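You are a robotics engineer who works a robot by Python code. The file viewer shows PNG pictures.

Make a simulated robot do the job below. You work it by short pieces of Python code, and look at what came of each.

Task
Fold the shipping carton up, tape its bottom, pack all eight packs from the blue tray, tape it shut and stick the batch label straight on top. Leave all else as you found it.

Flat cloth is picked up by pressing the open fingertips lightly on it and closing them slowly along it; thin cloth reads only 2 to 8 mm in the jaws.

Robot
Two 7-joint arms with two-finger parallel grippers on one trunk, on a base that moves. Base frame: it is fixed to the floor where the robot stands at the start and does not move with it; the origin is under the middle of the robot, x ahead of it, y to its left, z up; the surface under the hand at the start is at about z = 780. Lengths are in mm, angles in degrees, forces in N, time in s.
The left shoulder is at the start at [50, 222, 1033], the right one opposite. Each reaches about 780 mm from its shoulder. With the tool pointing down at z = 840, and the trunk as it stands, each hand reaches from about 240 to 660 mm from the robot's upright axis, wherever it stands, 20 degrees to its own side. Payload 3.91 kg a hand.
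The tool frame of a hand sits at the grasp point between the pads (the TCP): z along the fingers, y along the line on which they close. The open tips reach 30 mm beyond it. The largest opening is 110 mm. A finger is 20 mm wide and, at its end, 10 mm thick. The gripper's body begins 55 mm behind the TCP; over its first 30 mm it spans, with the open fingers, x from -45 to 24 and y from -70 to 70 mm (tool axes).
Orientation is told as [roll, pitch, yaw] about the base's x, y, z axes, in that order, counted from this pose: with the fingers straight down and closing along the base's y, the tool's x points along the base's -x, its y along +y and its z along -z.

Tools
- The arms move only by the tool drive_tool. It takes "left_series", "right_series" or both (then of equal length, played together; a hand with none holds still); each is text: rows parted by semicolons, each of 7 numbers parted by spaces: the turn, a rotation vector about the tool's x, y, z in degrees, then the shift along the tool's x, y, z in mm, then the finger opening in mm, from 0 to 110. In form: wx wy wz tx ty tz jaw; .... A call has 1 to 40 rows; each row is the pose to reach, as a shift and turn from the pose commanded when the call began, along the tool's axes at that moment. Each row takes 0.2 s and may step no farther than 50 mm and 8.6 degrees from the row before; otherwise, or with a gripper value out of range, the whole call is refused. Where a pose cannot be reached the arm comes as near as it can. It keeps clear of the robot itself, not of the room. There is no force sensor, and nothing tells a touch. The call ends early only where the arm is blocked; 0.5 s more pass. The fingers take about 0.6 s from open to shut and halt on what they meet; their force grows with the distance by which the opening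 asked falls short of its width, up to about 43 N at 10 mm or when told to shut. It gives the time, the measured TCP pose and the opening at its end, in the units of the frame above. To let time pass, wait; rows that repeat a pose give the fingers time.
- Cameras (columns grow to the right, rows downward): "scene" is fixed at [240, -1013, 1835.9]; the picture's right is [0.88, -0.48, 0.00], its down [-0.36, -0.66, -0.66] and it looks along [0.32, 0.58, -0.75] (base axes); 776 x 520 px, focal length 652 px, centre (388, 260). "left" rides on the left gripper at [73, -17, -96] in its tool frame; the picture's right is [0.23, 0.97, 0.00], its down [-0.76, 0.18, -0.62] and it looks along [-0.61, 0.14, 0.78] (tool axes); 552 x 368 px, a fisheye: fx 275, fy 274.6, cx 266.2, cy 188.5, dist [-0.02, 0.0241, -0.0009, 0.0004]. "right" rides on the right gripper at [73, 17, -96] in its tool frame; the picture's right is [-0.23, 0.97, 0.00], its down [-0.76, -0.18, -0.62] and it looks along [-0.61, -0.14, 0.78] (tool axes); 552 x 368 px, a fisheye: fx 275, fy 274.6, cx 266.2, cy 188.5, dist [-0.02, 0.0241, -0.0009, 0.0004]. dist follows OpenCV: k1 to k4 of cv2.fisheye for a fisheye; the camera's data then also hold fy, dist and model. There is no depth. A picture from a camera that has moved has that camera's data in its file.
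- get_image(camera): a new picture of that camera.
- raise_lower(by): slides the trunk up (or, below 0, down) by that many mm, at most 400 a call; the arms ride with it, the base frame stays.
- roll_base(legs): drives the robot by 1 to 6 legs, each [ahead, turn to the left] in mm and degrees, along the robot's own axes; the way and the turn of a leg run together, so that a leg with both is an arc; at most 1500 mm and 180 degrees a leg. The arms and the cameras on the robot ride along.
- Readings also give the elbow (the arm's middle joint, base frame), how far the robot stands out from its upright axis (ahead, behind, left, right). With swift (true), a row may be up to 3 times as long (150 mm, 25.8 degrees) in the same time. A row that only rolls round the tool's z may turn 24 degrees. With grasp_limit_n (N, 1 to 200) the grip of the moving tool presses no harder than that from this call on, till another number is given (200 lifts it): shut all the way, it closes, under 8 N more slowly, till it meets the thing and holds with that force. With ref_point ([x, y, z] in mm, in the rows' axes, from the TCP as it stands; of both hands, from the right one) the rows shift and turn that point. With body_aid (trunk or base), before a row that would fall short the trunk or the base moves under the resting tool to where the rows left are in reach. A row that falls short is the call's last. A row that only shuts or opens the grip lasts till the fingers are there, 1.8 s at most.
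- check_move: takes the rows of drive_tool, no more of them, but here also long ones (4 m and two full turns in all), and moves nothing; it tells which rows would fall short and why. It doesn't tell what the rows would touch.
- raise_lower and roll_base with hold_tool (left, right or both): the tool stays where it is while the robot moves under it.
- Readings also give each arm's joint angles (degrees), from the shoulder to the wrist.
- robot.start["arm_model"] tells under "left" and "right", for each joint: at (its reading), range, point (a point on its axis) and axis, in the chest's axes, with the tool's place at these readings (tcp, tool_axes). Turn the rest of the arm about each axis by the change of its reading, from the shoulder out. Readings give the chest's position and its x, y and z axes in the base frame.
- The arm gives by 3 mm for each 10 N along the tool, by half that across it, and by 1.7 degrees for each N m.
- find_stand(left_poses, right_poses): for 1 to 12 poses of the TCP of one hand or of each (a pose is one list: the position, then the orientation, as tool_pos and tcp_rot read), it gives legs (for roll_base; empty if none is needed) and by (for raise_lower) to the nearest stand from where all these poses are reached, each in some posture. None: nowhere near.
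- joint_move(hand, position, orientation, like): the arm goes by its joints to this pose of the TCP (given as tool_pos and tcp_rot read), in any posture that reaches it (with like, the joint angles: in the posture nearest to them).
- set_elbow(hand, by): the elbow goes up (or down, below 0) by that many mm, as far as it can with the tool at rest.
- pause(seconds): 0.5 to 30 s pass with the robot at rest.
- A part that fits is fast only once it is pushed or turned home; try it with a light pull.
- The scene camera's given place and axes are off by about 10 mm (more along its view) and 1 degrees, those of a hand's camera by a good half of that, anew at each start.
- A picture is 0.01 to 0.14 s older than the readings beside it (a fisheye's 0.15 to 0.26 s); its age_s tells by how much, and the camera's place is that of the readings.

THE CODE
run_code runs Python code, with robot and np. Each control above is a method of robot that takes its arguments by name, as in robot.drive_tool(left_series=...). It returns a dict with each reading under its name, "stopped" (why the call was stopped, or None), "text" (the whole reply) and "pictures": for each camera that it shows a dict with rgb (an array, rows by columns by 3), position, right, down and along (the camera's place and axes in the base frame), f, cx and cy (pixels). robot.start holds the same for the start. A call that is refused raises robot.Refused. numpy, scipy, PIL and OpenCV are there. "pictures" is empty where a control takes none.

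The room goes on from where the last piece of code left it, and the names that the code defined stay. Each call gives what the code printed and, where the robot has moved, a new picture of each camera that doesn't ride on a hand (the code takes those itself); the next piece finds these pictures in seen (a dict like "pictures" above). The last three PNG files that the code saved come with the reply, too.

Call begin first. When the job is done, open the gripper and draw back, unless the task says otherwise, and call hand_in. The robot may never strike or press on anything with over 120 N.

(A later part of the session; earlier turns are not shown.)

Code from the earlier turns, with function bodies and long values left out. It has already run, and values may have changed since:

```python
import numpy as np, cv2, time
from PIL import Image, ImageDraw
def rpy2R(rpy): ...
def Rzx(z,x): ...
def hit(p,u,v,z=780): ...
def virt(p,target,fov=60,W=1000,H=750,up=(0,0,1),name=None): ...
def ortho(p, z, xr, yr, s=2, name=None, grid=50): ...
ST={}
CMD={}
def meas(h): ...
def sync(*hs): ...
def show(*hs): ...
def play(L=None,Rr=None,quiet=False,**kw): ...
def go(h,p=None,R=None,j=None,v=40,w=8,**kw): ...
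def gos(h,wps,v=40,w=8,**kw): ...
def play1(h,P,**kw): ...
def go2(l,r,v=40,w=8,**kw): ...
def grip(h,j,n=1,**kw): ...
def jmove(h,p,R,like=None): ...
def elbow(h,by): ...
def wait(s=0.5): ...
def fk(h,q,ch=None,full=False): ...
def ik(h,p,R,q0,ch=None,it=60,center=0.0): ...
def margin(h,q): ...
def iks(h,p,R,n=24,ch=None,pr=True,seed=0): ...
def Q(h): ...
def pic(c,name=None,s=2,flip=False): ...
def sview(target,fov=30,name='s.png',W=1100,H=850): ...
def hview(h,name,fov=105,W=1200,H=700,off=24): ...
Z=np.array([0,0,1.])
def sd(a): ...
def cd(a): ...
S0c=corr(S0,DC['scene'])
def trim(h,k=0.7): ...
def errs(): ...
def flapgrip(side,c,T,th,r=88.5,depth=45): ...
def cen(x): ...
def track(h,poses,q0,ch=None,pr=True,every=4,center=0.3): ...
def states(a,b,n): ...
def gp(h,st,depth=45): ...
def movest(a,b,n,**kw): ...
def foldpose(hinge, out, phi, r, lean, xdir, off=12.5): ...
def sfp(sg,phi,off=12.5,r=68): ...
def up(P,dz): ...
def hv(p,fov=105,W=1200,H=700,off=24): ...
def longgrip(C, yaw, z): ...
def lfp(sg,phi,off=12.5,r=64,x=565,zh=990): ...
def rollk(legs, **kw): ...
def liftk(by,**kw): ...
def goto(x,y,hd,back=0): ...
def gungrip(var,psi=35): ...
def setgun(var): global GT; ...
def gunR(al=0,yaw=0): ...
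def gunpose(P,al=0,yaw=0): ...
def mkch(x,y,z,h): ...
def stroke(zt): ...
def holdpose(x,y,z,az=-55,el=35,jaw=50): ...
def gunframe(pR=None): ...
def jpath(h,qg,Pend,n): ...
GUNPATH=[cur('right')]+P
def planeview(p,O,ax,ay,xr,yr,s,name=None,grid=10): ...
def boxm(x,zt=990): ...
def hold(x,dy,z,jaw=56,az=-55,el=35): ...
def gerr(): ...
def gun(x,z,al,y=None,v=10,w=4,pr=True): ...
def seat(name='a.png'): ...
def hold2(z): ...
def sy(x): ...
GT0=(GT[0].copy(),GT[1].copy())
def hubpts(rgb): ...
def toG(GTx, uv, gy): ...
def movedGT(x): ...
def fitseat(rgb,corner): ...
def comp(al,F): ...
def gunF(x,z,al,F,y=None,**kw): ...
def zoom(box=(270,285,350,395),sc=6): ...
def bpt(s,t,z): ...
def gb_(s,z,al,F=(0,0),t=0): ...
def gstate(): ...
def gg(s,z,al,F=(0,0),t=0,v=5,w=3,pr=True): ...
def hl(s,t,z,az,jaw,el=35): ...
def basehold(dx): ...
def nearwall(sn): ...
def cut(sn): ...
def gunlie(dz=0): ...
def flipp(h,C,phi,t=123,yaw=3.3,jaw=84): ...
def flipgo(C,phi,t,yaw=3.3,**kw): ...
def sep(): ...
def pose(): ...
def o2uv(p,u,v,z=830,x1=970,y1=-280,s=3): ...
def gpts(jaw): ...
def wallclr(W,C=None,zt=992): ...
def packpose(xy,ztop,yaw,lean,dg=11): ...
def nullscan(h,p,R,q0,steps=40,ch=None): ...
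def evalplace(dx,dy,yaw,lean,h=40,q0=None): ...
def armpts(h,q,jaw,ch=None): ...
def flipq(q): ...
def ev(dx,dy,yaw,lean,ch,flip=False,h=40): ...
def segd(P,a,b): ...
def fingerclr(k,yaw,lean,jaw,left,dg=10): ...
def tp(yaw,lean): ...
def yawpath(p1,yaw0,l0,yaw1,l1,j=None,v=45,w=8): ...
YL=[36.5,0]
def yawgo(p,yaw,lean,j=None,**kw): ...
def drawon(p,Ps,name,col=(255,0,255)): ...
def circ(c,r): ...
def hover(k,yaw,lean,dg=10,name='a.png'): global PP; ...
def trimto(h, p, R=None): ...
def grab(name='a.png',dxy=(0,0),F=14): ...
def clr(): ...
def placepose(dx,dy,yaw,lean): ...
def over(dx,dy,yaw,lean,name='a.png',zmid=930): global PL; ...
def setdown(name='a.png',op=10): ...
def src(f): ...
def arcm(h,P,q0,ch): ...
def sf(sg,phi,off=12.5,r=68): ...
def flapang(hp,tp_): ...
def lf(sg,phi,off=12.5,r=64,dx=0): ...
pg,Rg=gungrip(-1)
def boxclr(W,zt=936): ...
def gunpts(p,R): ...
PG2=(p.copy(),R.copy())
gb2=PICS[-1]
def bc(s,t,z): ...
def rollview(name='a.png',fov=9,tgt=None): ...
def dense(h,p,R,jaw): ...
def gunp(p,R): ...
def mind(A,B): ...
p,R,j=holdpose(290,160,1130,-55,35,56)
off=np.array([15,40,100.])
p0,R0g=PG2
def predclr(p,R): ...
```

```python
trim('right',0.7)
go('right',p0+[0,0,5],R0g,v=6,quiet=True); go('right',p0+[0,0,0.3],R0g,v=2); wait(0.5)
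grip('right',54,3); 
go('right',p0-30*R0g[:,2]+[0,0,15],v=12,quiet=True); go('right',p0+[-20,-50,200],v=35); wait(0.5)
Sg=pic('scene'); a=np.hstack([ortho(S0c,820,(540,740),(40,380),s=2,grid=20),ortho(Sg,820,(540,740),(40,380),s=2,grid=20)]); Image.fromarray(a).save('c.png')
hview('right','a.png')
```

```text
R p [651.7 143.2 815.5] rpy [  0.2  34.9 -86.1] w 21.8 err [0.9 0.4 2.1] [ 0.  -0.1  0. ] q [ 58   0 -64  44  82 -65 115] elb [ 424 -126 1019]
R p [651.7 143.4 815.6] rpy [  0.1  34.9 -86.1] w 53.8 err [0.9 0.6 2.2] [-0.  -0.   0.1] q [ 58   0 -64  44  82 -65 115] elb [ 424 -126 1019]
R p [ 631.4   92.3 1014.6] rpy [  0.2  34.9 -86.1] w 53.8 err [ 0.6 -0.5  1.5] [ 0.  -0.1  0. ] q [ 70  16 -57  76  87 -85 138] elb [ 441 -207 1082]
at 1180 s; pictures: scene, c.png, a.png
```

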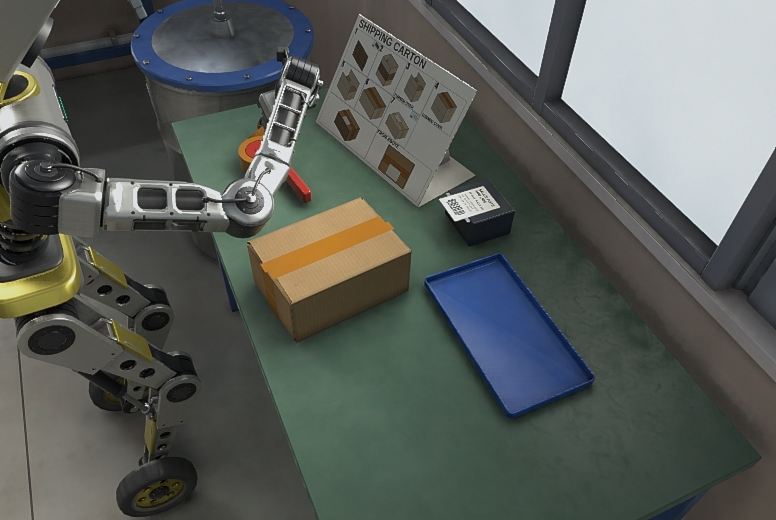

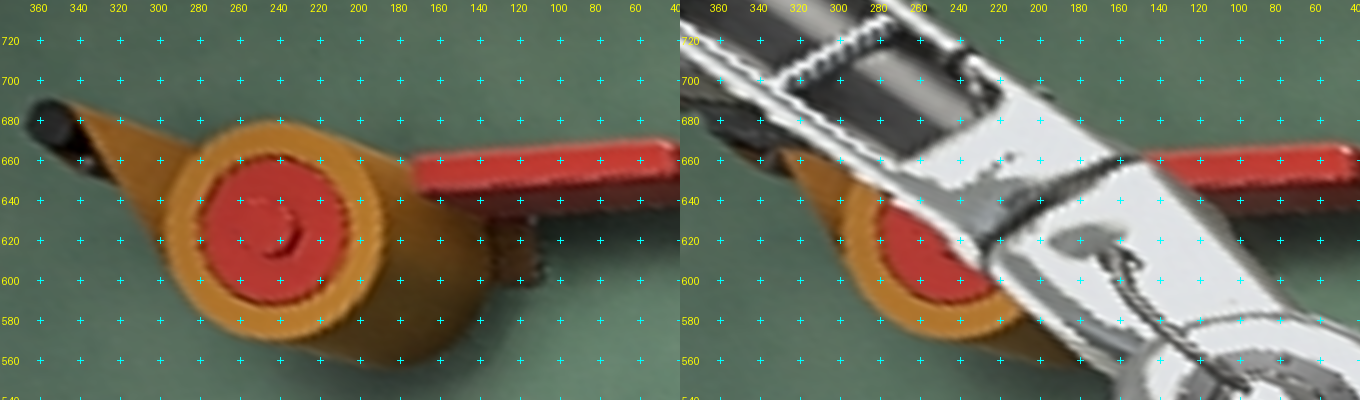

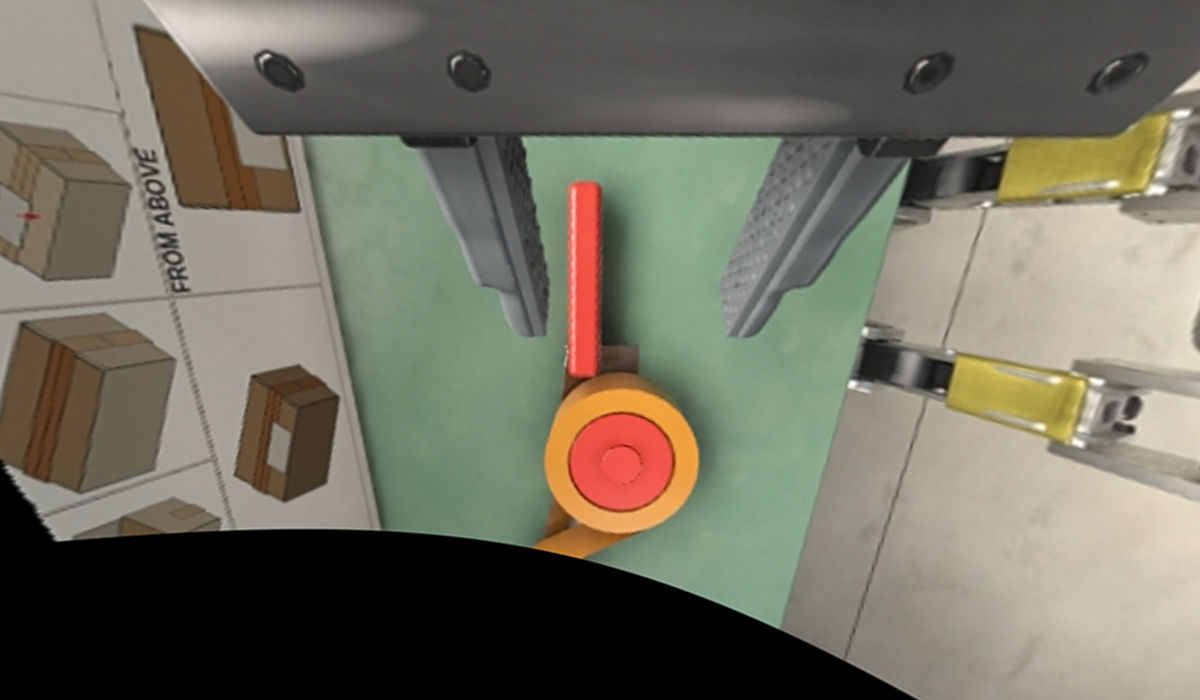

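```python
gos('right',[((600,0,1060),rpy2R((0,10,-45)),90),((560,-200,1070),(0,-5,0),90)],quiet=True)
goto(60,-260,55,back=60)
x,y,h=pose(); L=(140-x)/cd(h); print(L, y+L*sd(h)); rollk([[L,0]])
show(); print(fk('right',Q('right'),None,True)[2][1])
```

```text
[[ -60.    0.]
 [   0.   91.]
 [-348.    0.]
 [   0.  -35.]]
None [56.0, -256.3, 55.2] [488.0, 293.0, 579.0, 529.0] []
147.18416515103186 -135.43983918922572
None [145.5, -136.1, 55.1] [491.0, 293.0, 579.0, 529.0] []
L p [  -8.1  365.3 1143.3] rpy [ 0.1 -9.6 56.7] w 84.0 err [-0.4 -2.1 -0.4] [-0.   0.1  0.1] q [ 121   89  -86  115  101 -113   30] elb [-241  217 1178]
R p [ 628.4   77.2 1068.4] rpy [ 0.1 -4.7 57. ] w 89.8 err [1.6 2.2 0.7] [-0.   0.1  0.1] q [  95   58  -78  103   93 -101   44] elb [ 653 -215 1182]
[ 358.6 -220.  1164.1]
at 1192 s; pictures: scene
```

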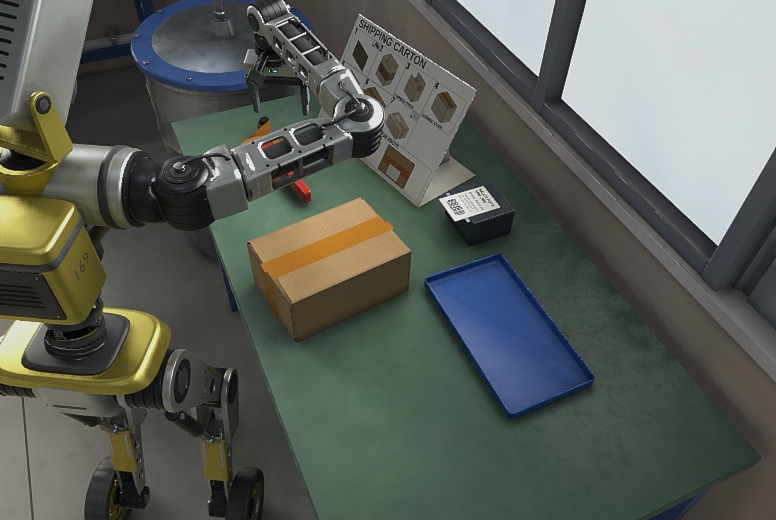

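```python
sync('right'); YL[:]=[57,5]
yawgo([720,-230,1060],110,0,90,quiet=True); yawgo([800,-215,975],180,0,90); wait(0.6)
F1=pic('right'); virt(F1,(726,-198,860),70,1100,800,name='a.png')
yawgo([760,-230,1040],90,0,90,quiet=True); yawgo([800,-200,1010],-6,0,100,quiet=True); yawgo([880,-183,940],-6,0,100); wait(0.6)
La=pic('right'); Image.fromarray(hv(La)['rgb']).save('b.png'); ortho(La,853,(870,1040),(-280,-90),s=5,name='c.png',grid=10)
```

```text
R p [ 798.4 -216.3  974.9] rpy [   0.    0. -180.] w 89.8 err [-1.6 -1.3 -0.1] [0. 0. 0.] q [  82   99  -82   90   91  -90 -133] elb [ 586 -409 1160]
R p [ 878.2 -184.1  938.3] rpy [ 0.   0.2 -6.2] w 100.2 err [-1.8 -1.1 -1.7] [ 0.   0.2 -0.2] q [ 72  81 -73  61  88 -88  42] elb [ 634 -332 1142]
at 1205 s; pictures: scene, a.png, b.png, c.png
```

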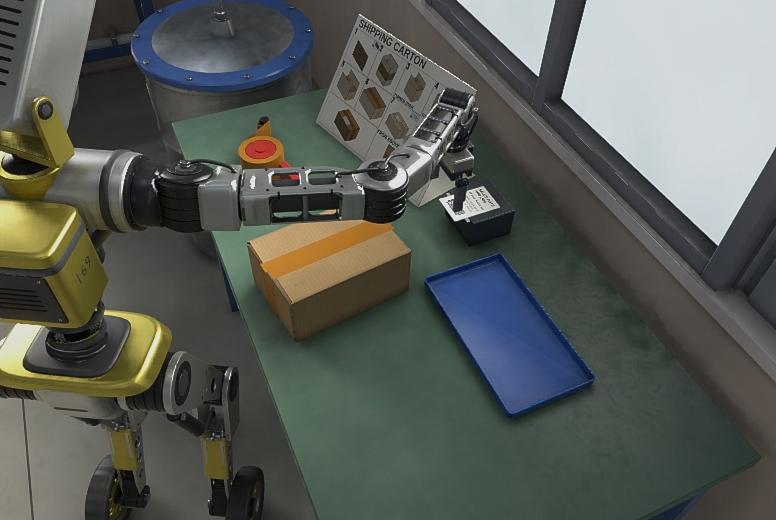

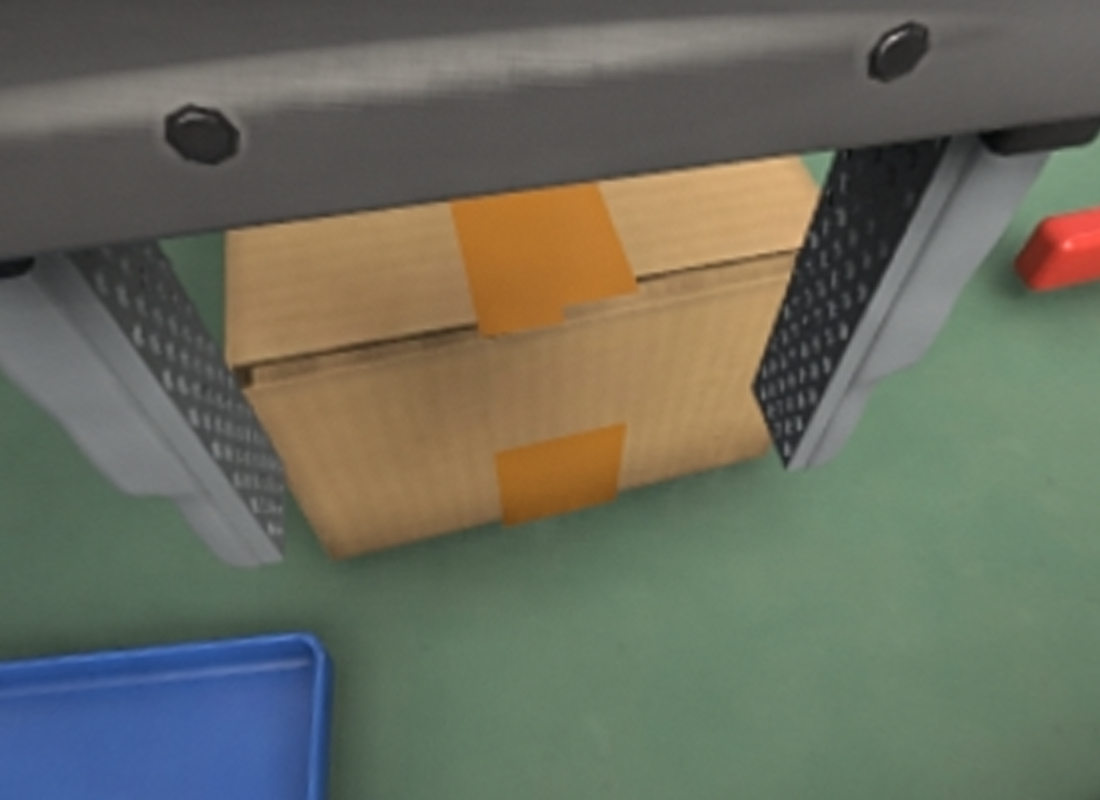

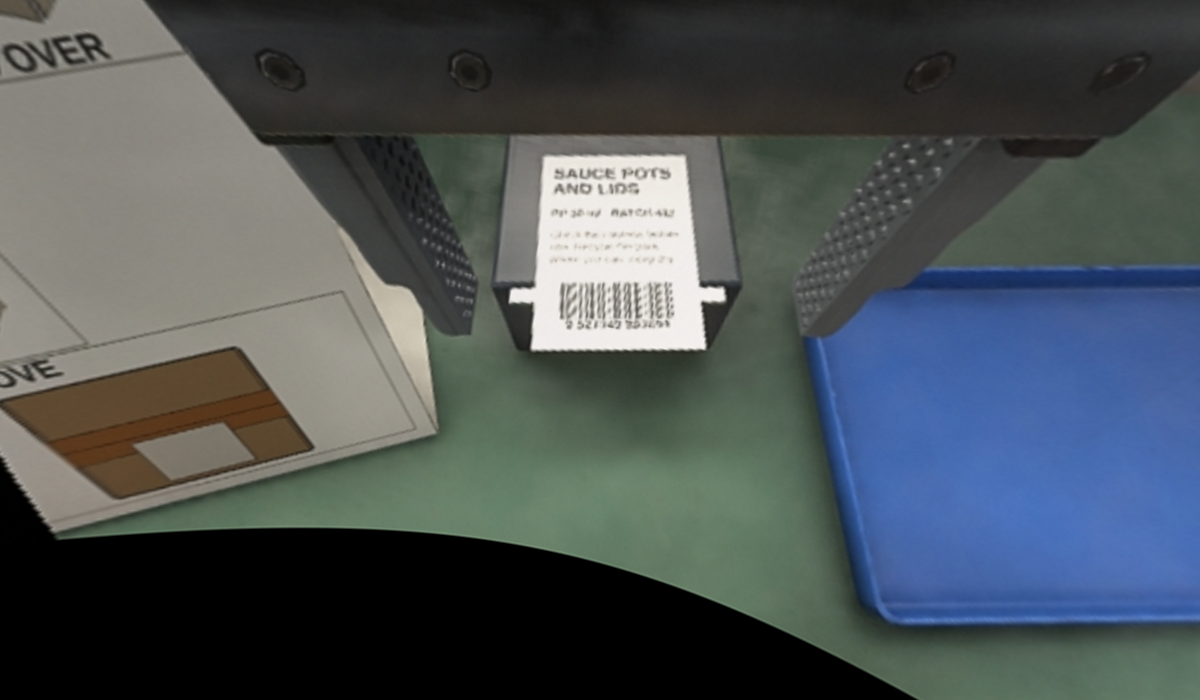

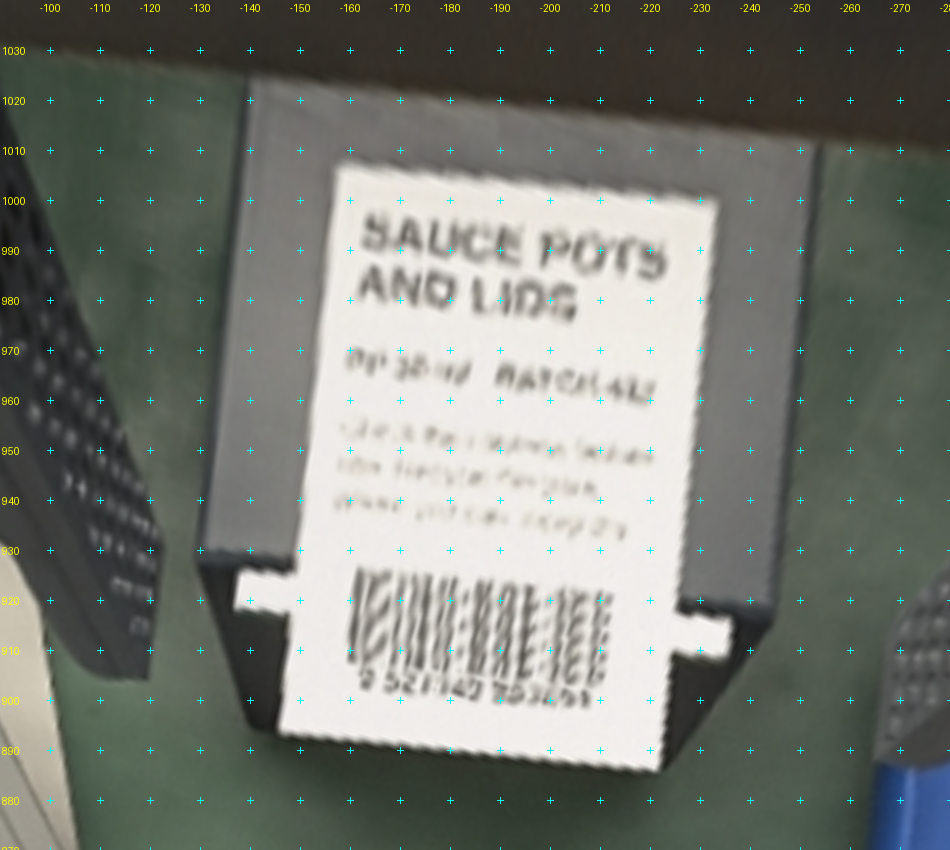

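```python
yawgo([800,-220,1040],-6,0,84,quiet=True); yawgo([600,-300,1040],60,0,84,quiet=True)
go('left',(200,230,1080),(0,-5,20),84,quiet=True)
goto(50,-202,0,back=120); rollk([[118-pose()[0],0]]); show()
def boxfit(name='a.png',c=(595,-202),fov=19):
    global vb
    vb=virt(pic('scene'),(c[0],c[1],860),fov,1200,950,name=name)
boxfit()
```

```text
[[-120.    0.]
 [   0. -106.]
 [ -42.    0.]
 [   0.   51.]]
None [56.4, -197.2, -1.1] [376.0, 293.0, 504.0, 524.0] []
None [117.8, -204.4, -1.4] [376.0, 293.0, 504.0, 524.0] []
L p [ 448.   -46.8 1078. ] rpy [  0.1  -4.9 -36. ] w 84.0 err [-4.2 -1.8  0.1] [ 0.3 -0.2  0.2] q [112  52 -89 128 109 -93  42] elb [ 361  239 1231]
R p [ 227.2 -672.1 1040.9] rpy [ 0.  -0.3  3.5] w 84.1 err [-2.7  0.4  1.2] [-0.1 -0.4 -0. ] q [ 85 139 -70 134 104 -99  -8] elb [ -54 -631 1178]
at 1221 s; pictures: scene, a.png
```

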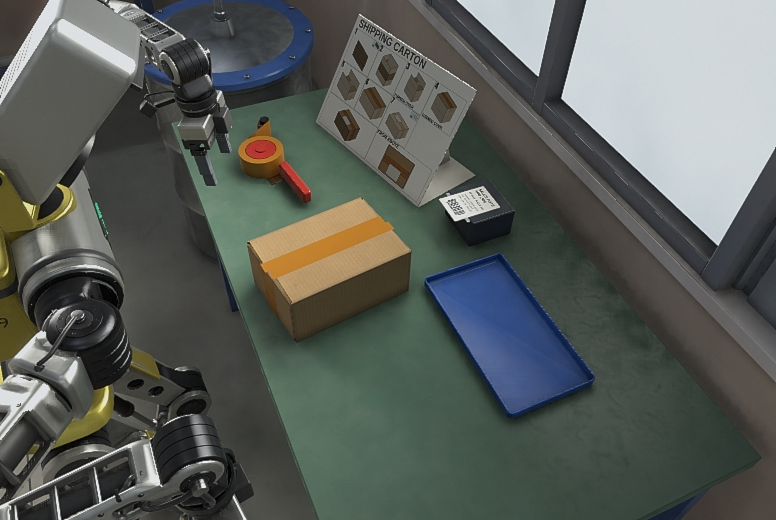

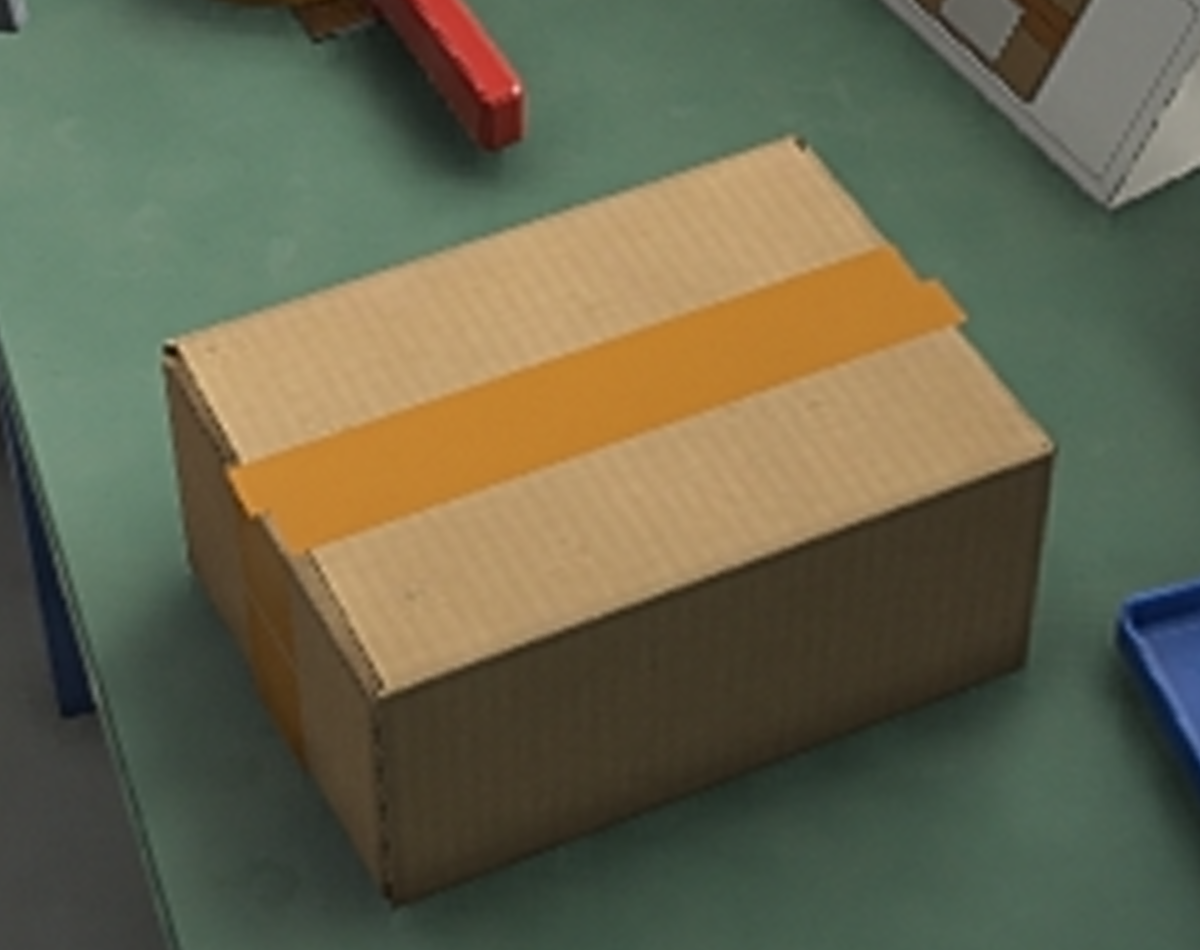

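```python
def corners(px):
    P=np.array([hit(vb,u,v,902) for u,v in px]); print(np.round(P,1)); C=P.mean(0); C[2]=0
    a=np.degrees(np.arctan2(*(P[2]+P[3]-P[0]-P[1])[1::-1])); b=np.degrees(np.arctan2(*(P[0]+P[3]-P[1]-P[2])[1::-1]))
    print('C',C,'dir01->32 %.1f cross %.1f'%(a,b),np.linalg.norm(P[2]+P[3]-P[0]-P[1])/2,np.linalg.norm(P[0]+P[3]-P[1]-P[2])/2); return C,a,b
CC,ya,yb=corners([(163,344),(376,697),(1055,450),(797,135)])
def wp(C,az,r,z=872,jaw=90):
    n=np.array([cd(az),sd(az),0]); return C+n*r+Z*z,Rzx(-Z,n),jaw
for h,o,q0 in(('left',0,[95,40,-80,90,95,-95,-50]),('right',180,[95,40,-80,90,95,-95,-40])):
    for r,A in((104,(45,90,135)),(143,(45,90,135))):
        s=''
        for a in A:
            p,R,j=wp(CC,a+o,r); q,e=ik(h,p,R,q0,center=0.2); s+=' %s m%.0f e%.0f'%(np.round(q).astype(int),margin(h,q),e)
        print(h,r,s)
print(ST['chest position'])
```

```text
[[ 459.8 -114.   902. ]
 [ 471.4 -298.1  902. ]
 [ 732.3 -290.5  902. ]
 [ 720.  -105.6  902. ]]
C [ 595.9 -202.     0. ] dir01->32 1.8 cross 93.7 260.72985327571143 184.84150452385276
left 104  [ 79  14 -90  59  82 -83 -88] m32 e0 [ 80  29 -93  88  81 -82 -29] m33 e0 [ 80  30 -95 104  79 -82  32] m33 e0
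left 143  [ 79  13 -88  50  82 -83 -97] m32 e0 [ 79  35 -92  90  81 -82 -33] m33 e0 [ 79  36 -95 113  77 -83  34] m31 e0
right 104  [ 80  26 -95 101  79 -82  30] m33 e0 [ 80  25 -93  85  82 -82 -31] m33 e0 [ 79  10 -89  55  82 -83 -91] m32 e0
right 143  [ 80  33 -96 110  78 -82  32] m33 e0 [ 79  31 -92  87  81 -82 -35] m33 e0 [  79    8  -87   44   82  -83 -100] m31 e0
[115.6, -201.2, 1153.5]
at 1221 s; pictures: none, as the robot has not moved
```

```python
def engage(C,az,r):
    go2(wp(C,az,r+12,965),wp(C,az+180,r+12,965),v=40,quiet=True); wait(0.5); trim('left',0.8); trim('right',0.8)
    go2(wp(C,az,r+10),wp(C,az+180,r+10),v=20,quiet=True); go2(wp(C,az,r-0.5),wp(C,az+180,r-0.5),v=3,quiet=True); print(errs())
def turn(C,az0,az1,r,C1=None):
    C1=C if C1 is None else C1; n=int(abs(az1-az0)/3)+1; T=np.arange(1,n+1)/n
    play([wp(C+(C1-C)*t,az0+(az1-az0)*t,r-0.5) for t in T],[wp(C+(C1-C)*t,az0+(az1-az0)*t+180,r-0.5) for t in T],quiet=True); print(errs())
def disengage(C,az,r):
    go2(wp(C,az,r+10),wp(C,az+180,r+10),v=4,quiet=True); go2(wp(C,az,r+12,965),wp(C,az+180,r+12,965),v=25,quiet=True)
sync(); go('right',(480,-480,1020),(0,0,45),90,quiet=True)
engage(CC,91.8,103); turn(CC,91.8,136.8,103); show()
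```

```text
[array([ 0.3,  2.9, -1.3]), array([0.2, 0.1, 0. ]), array([ 0.8, -1.4, -1.7]), array([-0.1,  0.1,  0.1])]
[array([-0.7,  2.2, -1.9]), array([ 0. , -0.3, -0.2]), array([ 1.7, -2.6, -1.1]), array([ 0.1,  0.2, -0.1])]
L p [ 520.5 -129.7  870.1] rpy [  0.2  -0.2 -43.4] w 90.1 err [-0.7  2.2 -1.9] [ 0.  -0.3 -0.2] q [ 82  29 -99 104  80 -80  34] elb [ 441  140 1117]
R p [ 672.3 -274.8  870.9] rpy [  0.1  -0.2 136.7] w 89.4 err [ 1.7 -2.6 -1.1] [ 0.1  0.2 -0.1] q [ 75   8 -82  53  75 -86 -94] elb [ 449 -456 1084]
at 1233 s; pictures: scene
```

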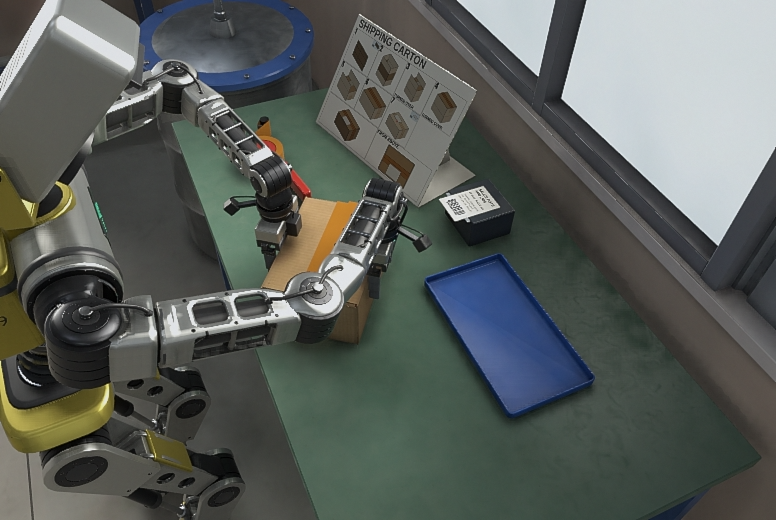

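```python
def swing(C,az0,az1,r0,r1):
    n=int(abs(az1-az0)/7)+1; T=np.arange(1,n+1)/n
    play([wp(C,az0+(az1-az0)*t,r0+(r1-r0)*t,965) for t in T],[wp(C,az0+(az1-az0)*t+180,r0+(r1-r0)*t,965) for t in T],quiet=True)
def overlay(C,ya,name='a.png',cams=('left','right')):
    wait(0.5); ims=[]
    for c in cams:
        p=pic(c); im=Image.fromarray(ortho(p,903,(C[0]-190,C[0]+190),(C[1]-190,C[1]+190),s=1.8,grid=0)); d=ImageDraw.Draw(im)
        e1=np.array([cd(ya),sd(ya),0]); e2=np.array([cd(ya+92),sd(ya+92),0])
        P=[C+a*132.2*e1+b*93*e2 for a,b in((1,1),(1,-1),(-1,-1),(-1,1),(1,1))]
        d.line([((C[1]+190-x[1])*1.8,(C[0]+190-x[0])*1.8) for x in P],fill=(0,0,255)); ims.append(np.array(im))
    Image.fromarray(np.hstack(ims)).save(name)
disengage(CC,136.8,103); swing(CC,136.8,48.7,115,154); overlay(CC,46.8)
```

```text
at 1239 s; pictures: scene, a.png
```

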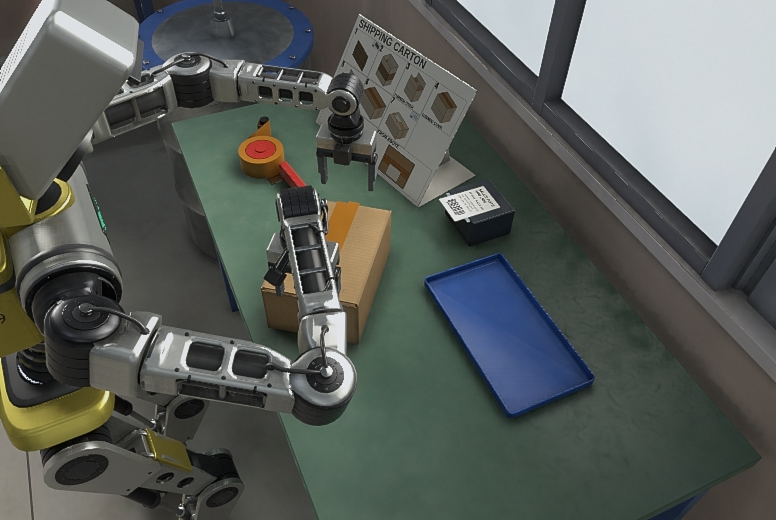

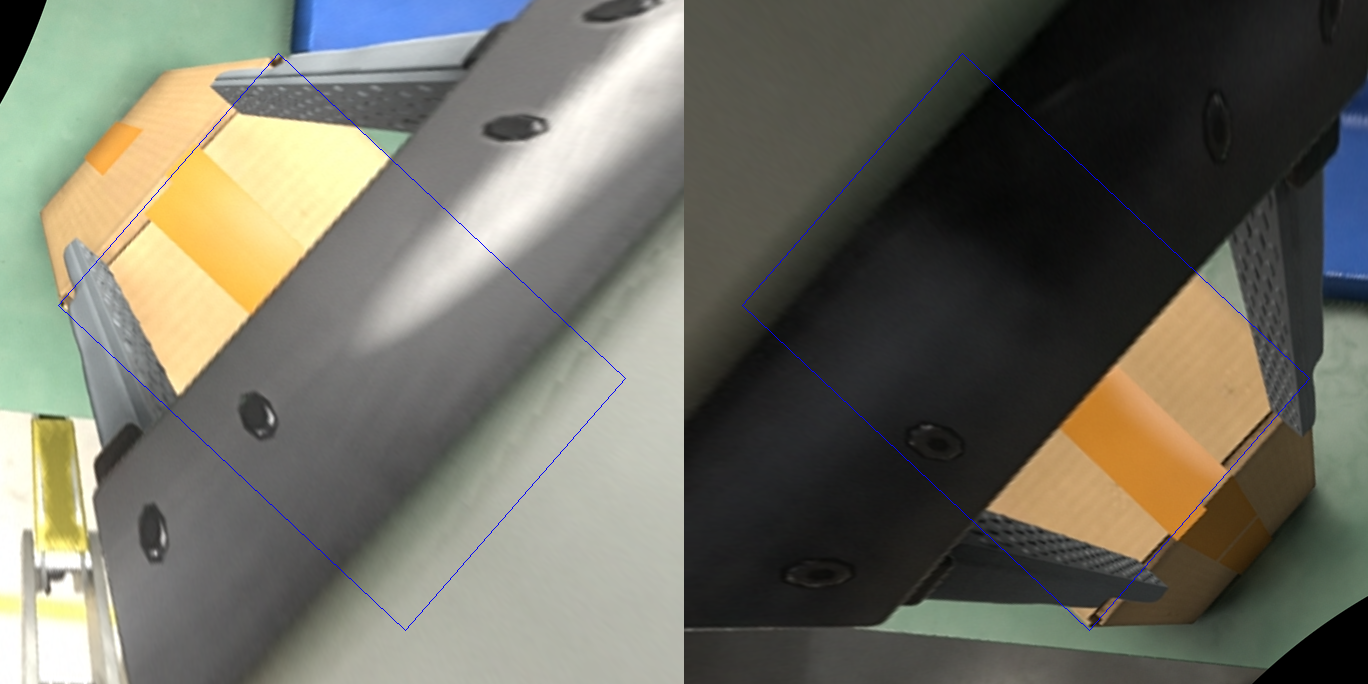

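```python
engage(CC,48.7,143); turn(CC,48.7,138.7,143); disengage(CC,138.7,143); swing(CC,138.7,46.8,155,115); overlay(CC,136.8)
```

```text
[array([ 0.1,  1.3, -0.6]), array([0.1, 0.2, 0.1]), array([-3. , -1. , -0.5]), array([-0.2,  0.1,  0. ])]
[array([-2. ,  0.6, -0.5]), array([ 0.4, -0.1, -0.1]), array([ 0.5, -0.5,  0.7]), array([-0.4,  0.2, -0.2])]
at 1255 s; pictures: scene, a.png
```

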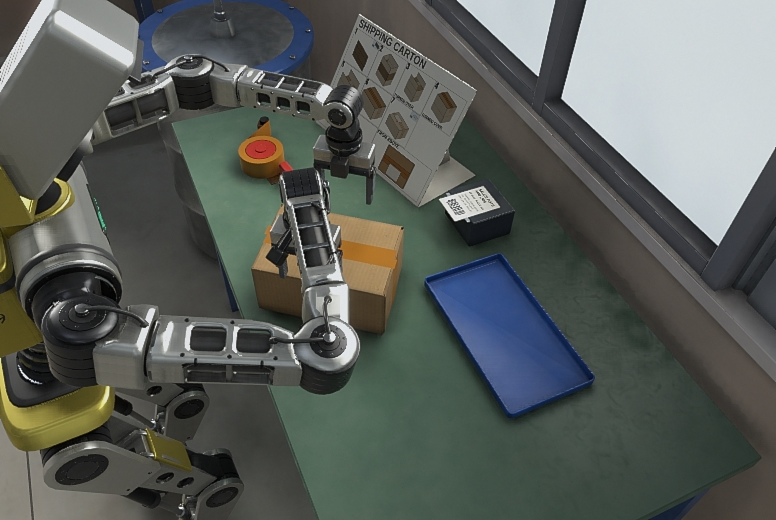

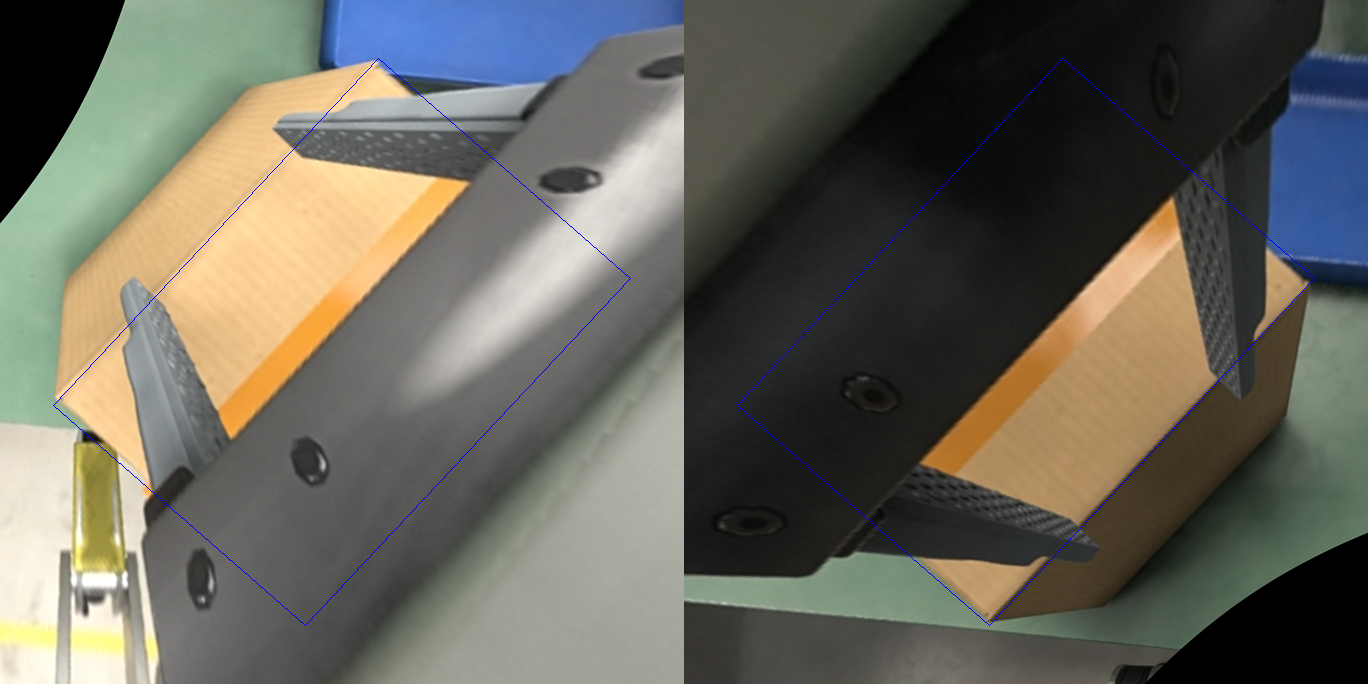

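```python
engage(CC,46.3,103.3); turn(CC,46.3,90.3,103.3); disengage(CC,90.3,103.3)
go2(((460,140,1100),(0,-5,-20),84),((480,-480,1070),(0,-5,20),52),quiet=True); wait(0.5)
boxfit()
```

```text
[array([ 0.6,  1.4, -1. ]), array([-0.4, -0.1,  0.2]), array([-1.1,  1. ,  1.2]), array([-0.1,  0.1, -0. ])]
[array([-0.9,  1.3, -1.4]), array([-0.2, -0. ,  0. ]), array([ 0.1, -0.9,  0.9]), array([-0.4, -0.2, -0.1])]
at 1267 s; pictures: scene, a.png
```

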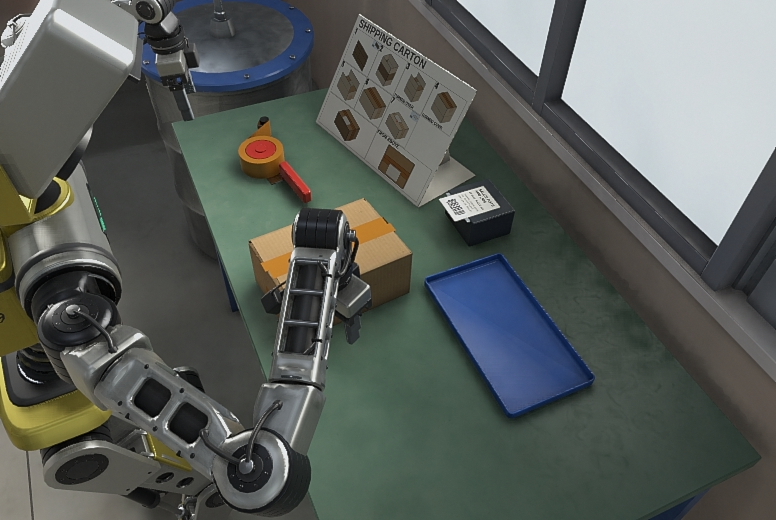

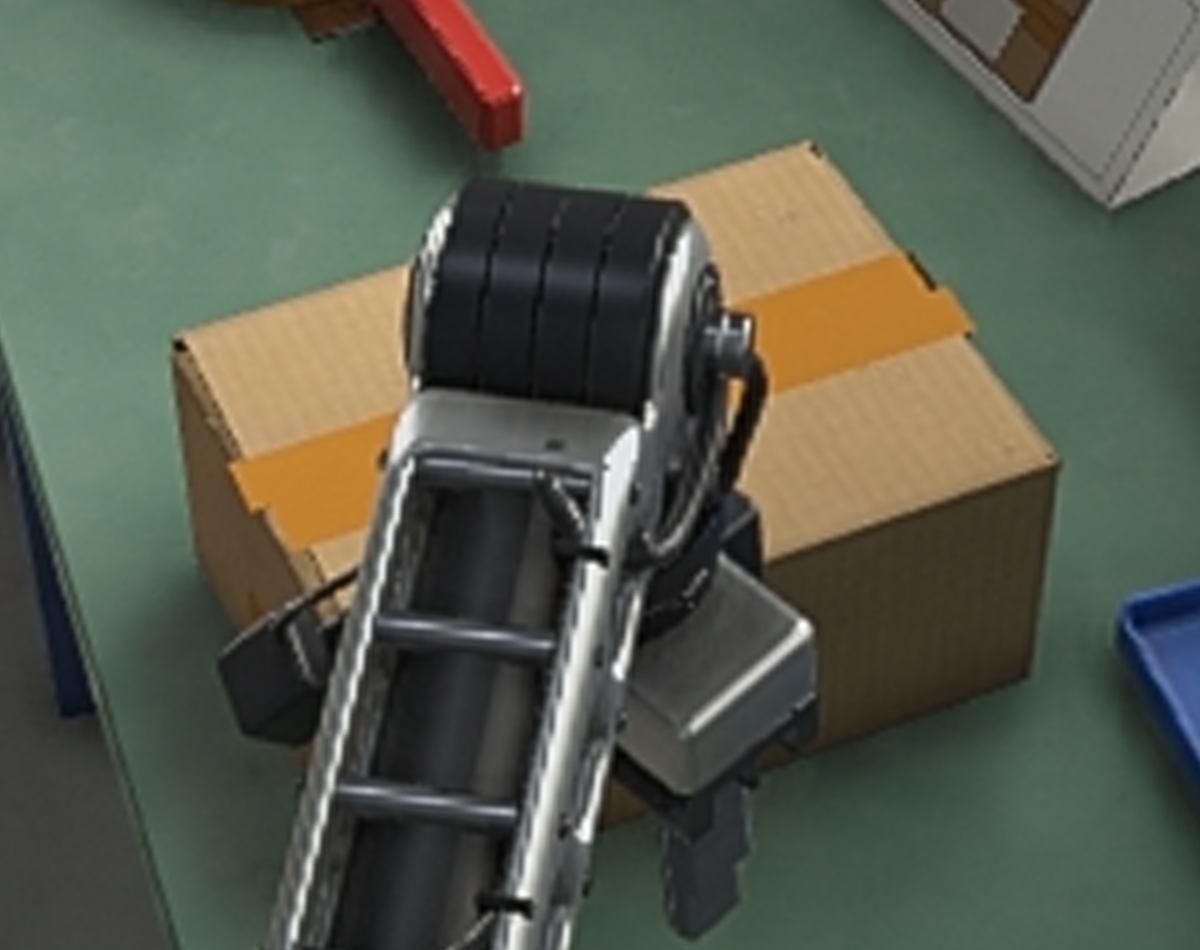

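```python
go2(((450,200,1110),(0,-10,0),84),((560,-390,1100),(0,-10,0),52),quiet=True)
liftk(1168-ST['chest position'][2])
goto(60,92,0,back=60); rollk([[125-pose()[0],0]]); print(ST['chest position'])
sync(); wait(0.5); boxfit('b.png')
gos('right',[((620,40,1020),rpy2R((0,10,-50)),52),(pg-40*Rg[:,2]+[0,0,70],Rg,52)]); wait(0.6)
Gq=pic('right'); ortho(Gq,820,(560,740),(90,380),s=3,name='a.png',grid=20)
```

```text
None [114.4, -202.8, 1167.7] [-410.0, 72.0] []
[[ -60.    0.]
 [   0.  -89.]
 [-295.    0.]
 [   0.   90.]]
None [52.0, 100.3, 1.5] [481.0, 293.0, 580.0, 481.0] []
None [126.2, 97.7, 1.1] [481.0, 293.0, 580.0, 481.0] []
[126.3, 98.7, 1167.1]
R p [652.6 120.1 916.3] rpy [ -0.1  35.  -86.3] w 51.6 err [-1.2  1.   0.5] [-0.   0.1  0.1] q [ 69  18 -74  69  94 -68 130] elb [ 456 -190 1073]
at 1285 s; pictures: scene, b.png, a.png
```

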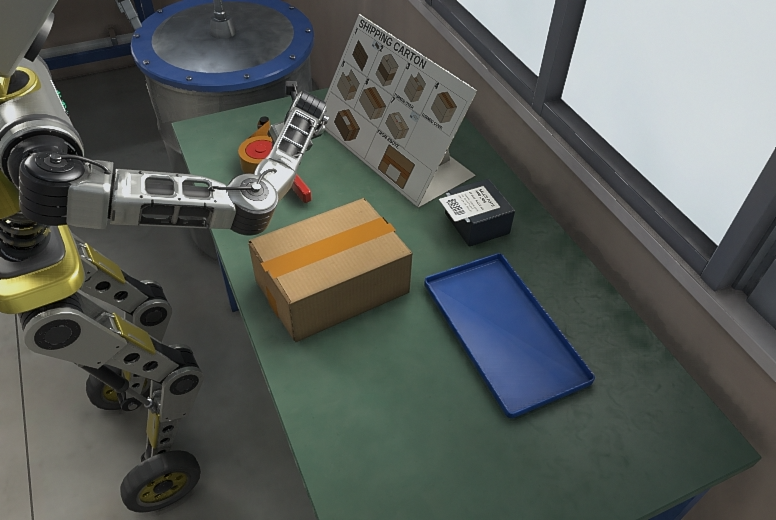

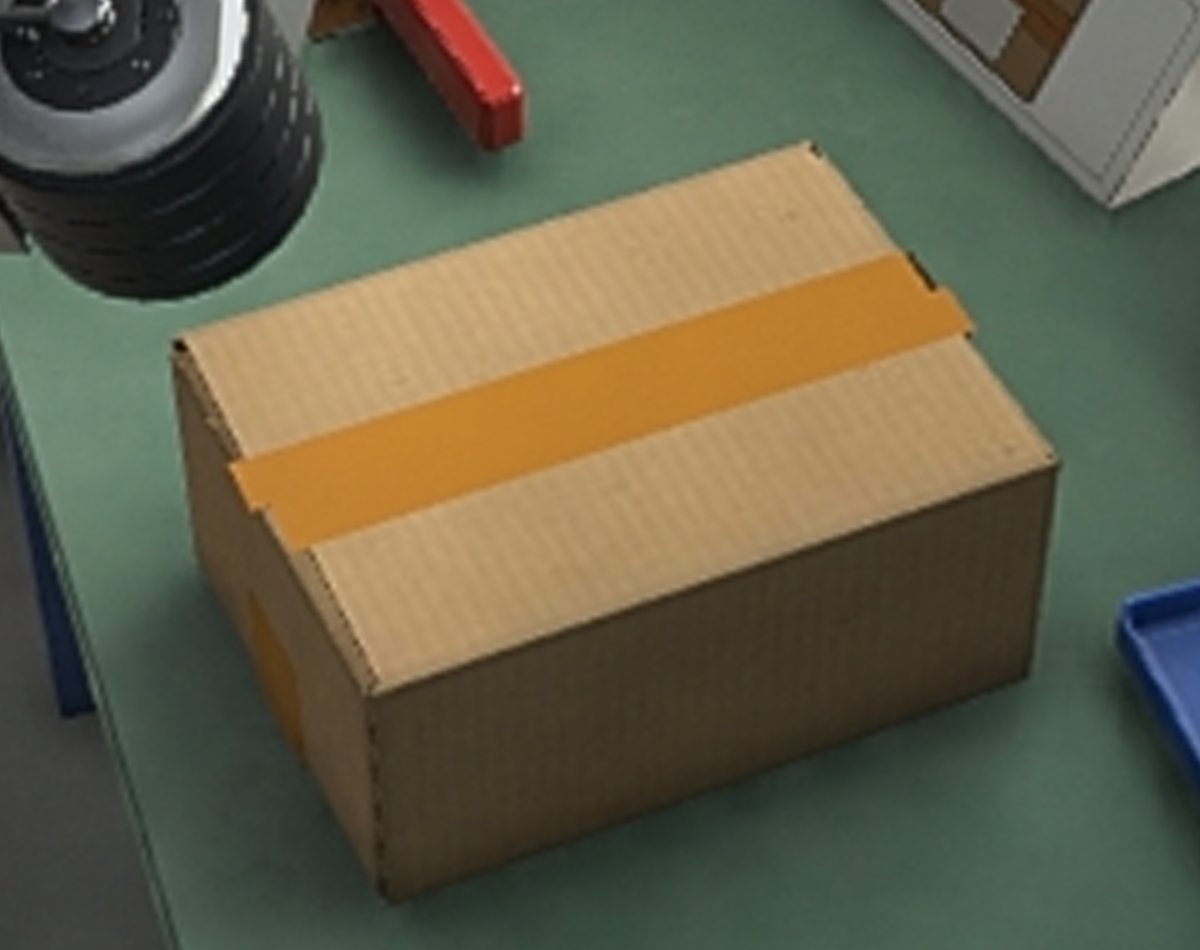

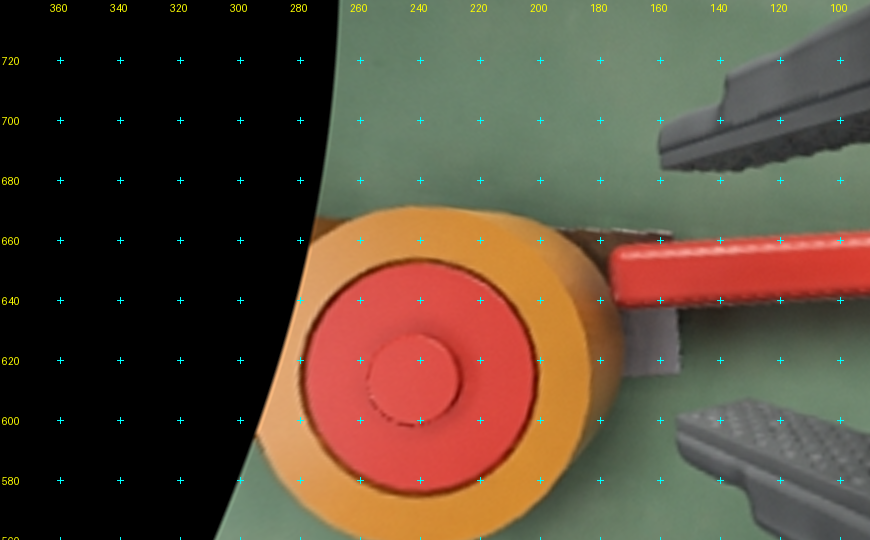

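```python
CC,ya,yb=corners([(172,339),(370,697),(1061,463),(810,140)])
trim('right'); tgt=PG2[0]+[-0.3,1,0.3]
go('right',tgt-30*Rg[:,2]+[0,0,10],Rg,v=20,quiet=True); wait(0.5); trim('right')
go('right',tgt,Rg,v=10); print(boxclr(armpts('right',Q('right'),52)[1],905))
grip('right',0,grasp_limit_n=200); wait(0.5); PG3=meas('right')
assert 21<ST['right_width']<23
go('right',CMD['right'][0]+[0,0,30],v=10,quiet=True); go('right',CMD['right'][0]+[0,0,90],v=30,quiet=True)
off=np.array([15,40,100.])
go('right',GUNPATH[0][0]+off,GUNPATH[0][1],v=35,quiet=True)
play1('right',[(p+off,R,0) for p,R,j in GUNPATH]); wait(0.6)
gn=pic('right'); a=np.hstack([gb2['rgb'][:230,60:340],gn['rgb'][:230,60:340]]); Image.fromarray(a).resize((1400,575),Image.BICUBIC).save('a.png')
```

```text
[[ 463.6 -112.9  902. ]
 [ 469.5 -297.3  902. ]
 [ 731.3 -296.8  902. ]
 [ 723.4 -110.2  902. ]]
C [ 597.  -204.3    0. ] dir01->32 0.4 cross 92.1 260.76590681888325 185.61981289800977
R p [649.9 143.6 814.2] rpy [ -0.2  34.9 -86.3] w 51.6 err [-0.6 -0.2  0.8] [-0.1  0.2  0.1] q [ 60  10 -75  54  91 -60 120] elb [ 442 -150 1025]
54.58274074953913
R p [650.2 143.4 814.1] rpy [  0.3  35.3 -86.3] w 22.1 err [-0.3 -0.4  0.7] [ 0.3 -0.2 -0.1] q [ 60  10 -74  55  91 -60 120] elb [ 440 -150 1025]
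R p [ 590.1    2.9 1263.1] rpy [-60.5 -35.4 135.3] w 22.1 err [-0.6 -1.6  0.2] [ 0.1  0.1 -0.1] q [ 75  44 -33 109  95 -71 -52] elb [ 407 -314 1129]
at 1302 s; pictures: scene, a.png
```

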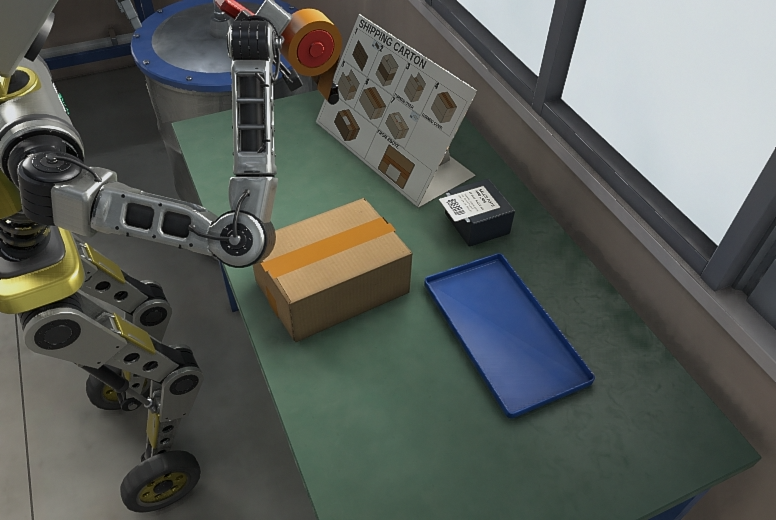

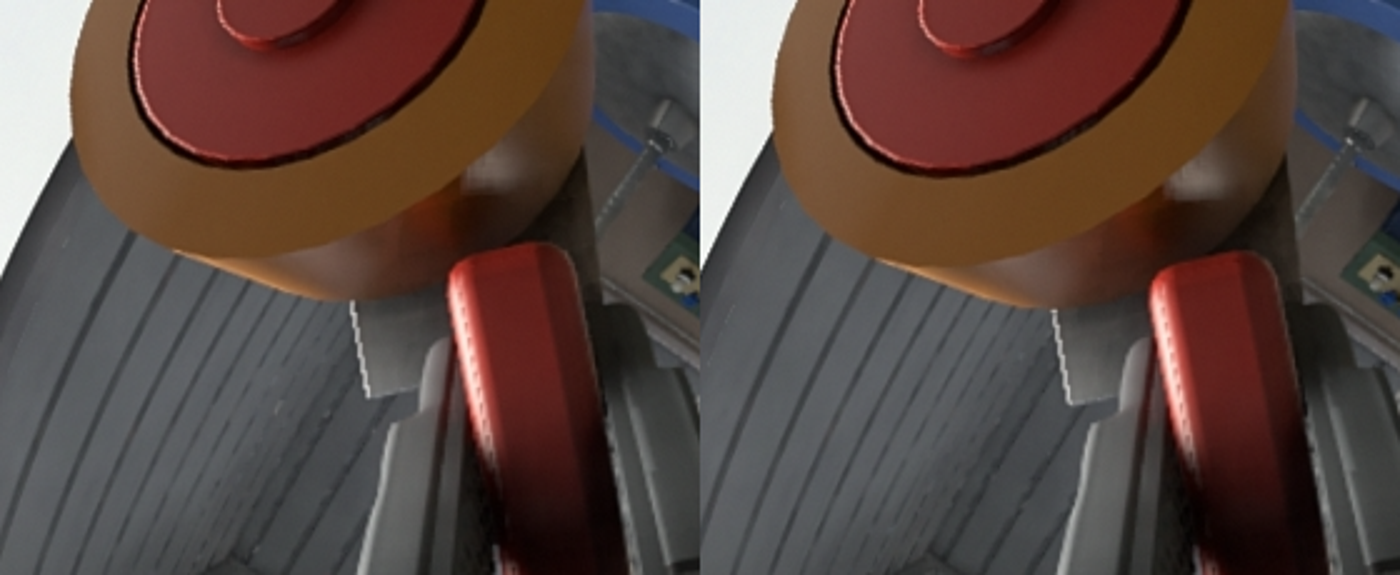

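```python
gb3=gn
goto(-85,-143,0,back=150)
liftk(1140-ST['chest position'][2]); sync()
BF=dict(C=np.array([597.,-203.5,0]),yaw=0.5,zt=903.,hl=132)
P=hl(-35,71,-7,-73,84); qs=iks('left',P[0],P[1]); show()
```

```text
[[-150.    0.]
 [   0.   74.]
 [-246.    0.]
 [   0.  -75.]]
None [-78.4, -144.2, 2.6] [494.0, 293.0, 580.0, 496.0] []
None [-77.8, -144.3, 1141.2] [-381.0, 102.0] []
[ 77  13 -86  42 -49  50 -69] m 36 elb [ 246  143 1076]
[ 68  11 -59  42 -77  58 -64] m 34 elb [ 237  131 1039]
[ 66   9 -52  42  96 -61 117] m 32 elb [ 235  125 1031]
[  88   11 -118   42  -10   44  -83] m 29 elb [ 254  134 1122]
[ 59   0 -20  42  66 -73 115] m 23 elb [ 226   84 1003]
[  96    5 -145   42 -154  -45   83] m 2 elb [ 258  107 1154]
[ 94 -22 138  42 -70 -71  71] m 1 elb [ 247   -6 1145]
L p [ 224.3  279.8 1080.7] rpy [ -0.1 -10.1   4. ] w 84.0 err [0. 0. 0.] [0. 0. 0.] q [  97   93  -70  119   99 -105   29] elb [ -51  377 1147]
R p [ 386.  -229.  1232.8] rpy [-60.7 -35.2 136.8] w 22.1 err [0. 0. 0.] [0. 0. 0.] q [ 74  44 -33 109  95 -70 -52] elb [ 210 -550 1102]
at 1312 s; pictures: scene
```

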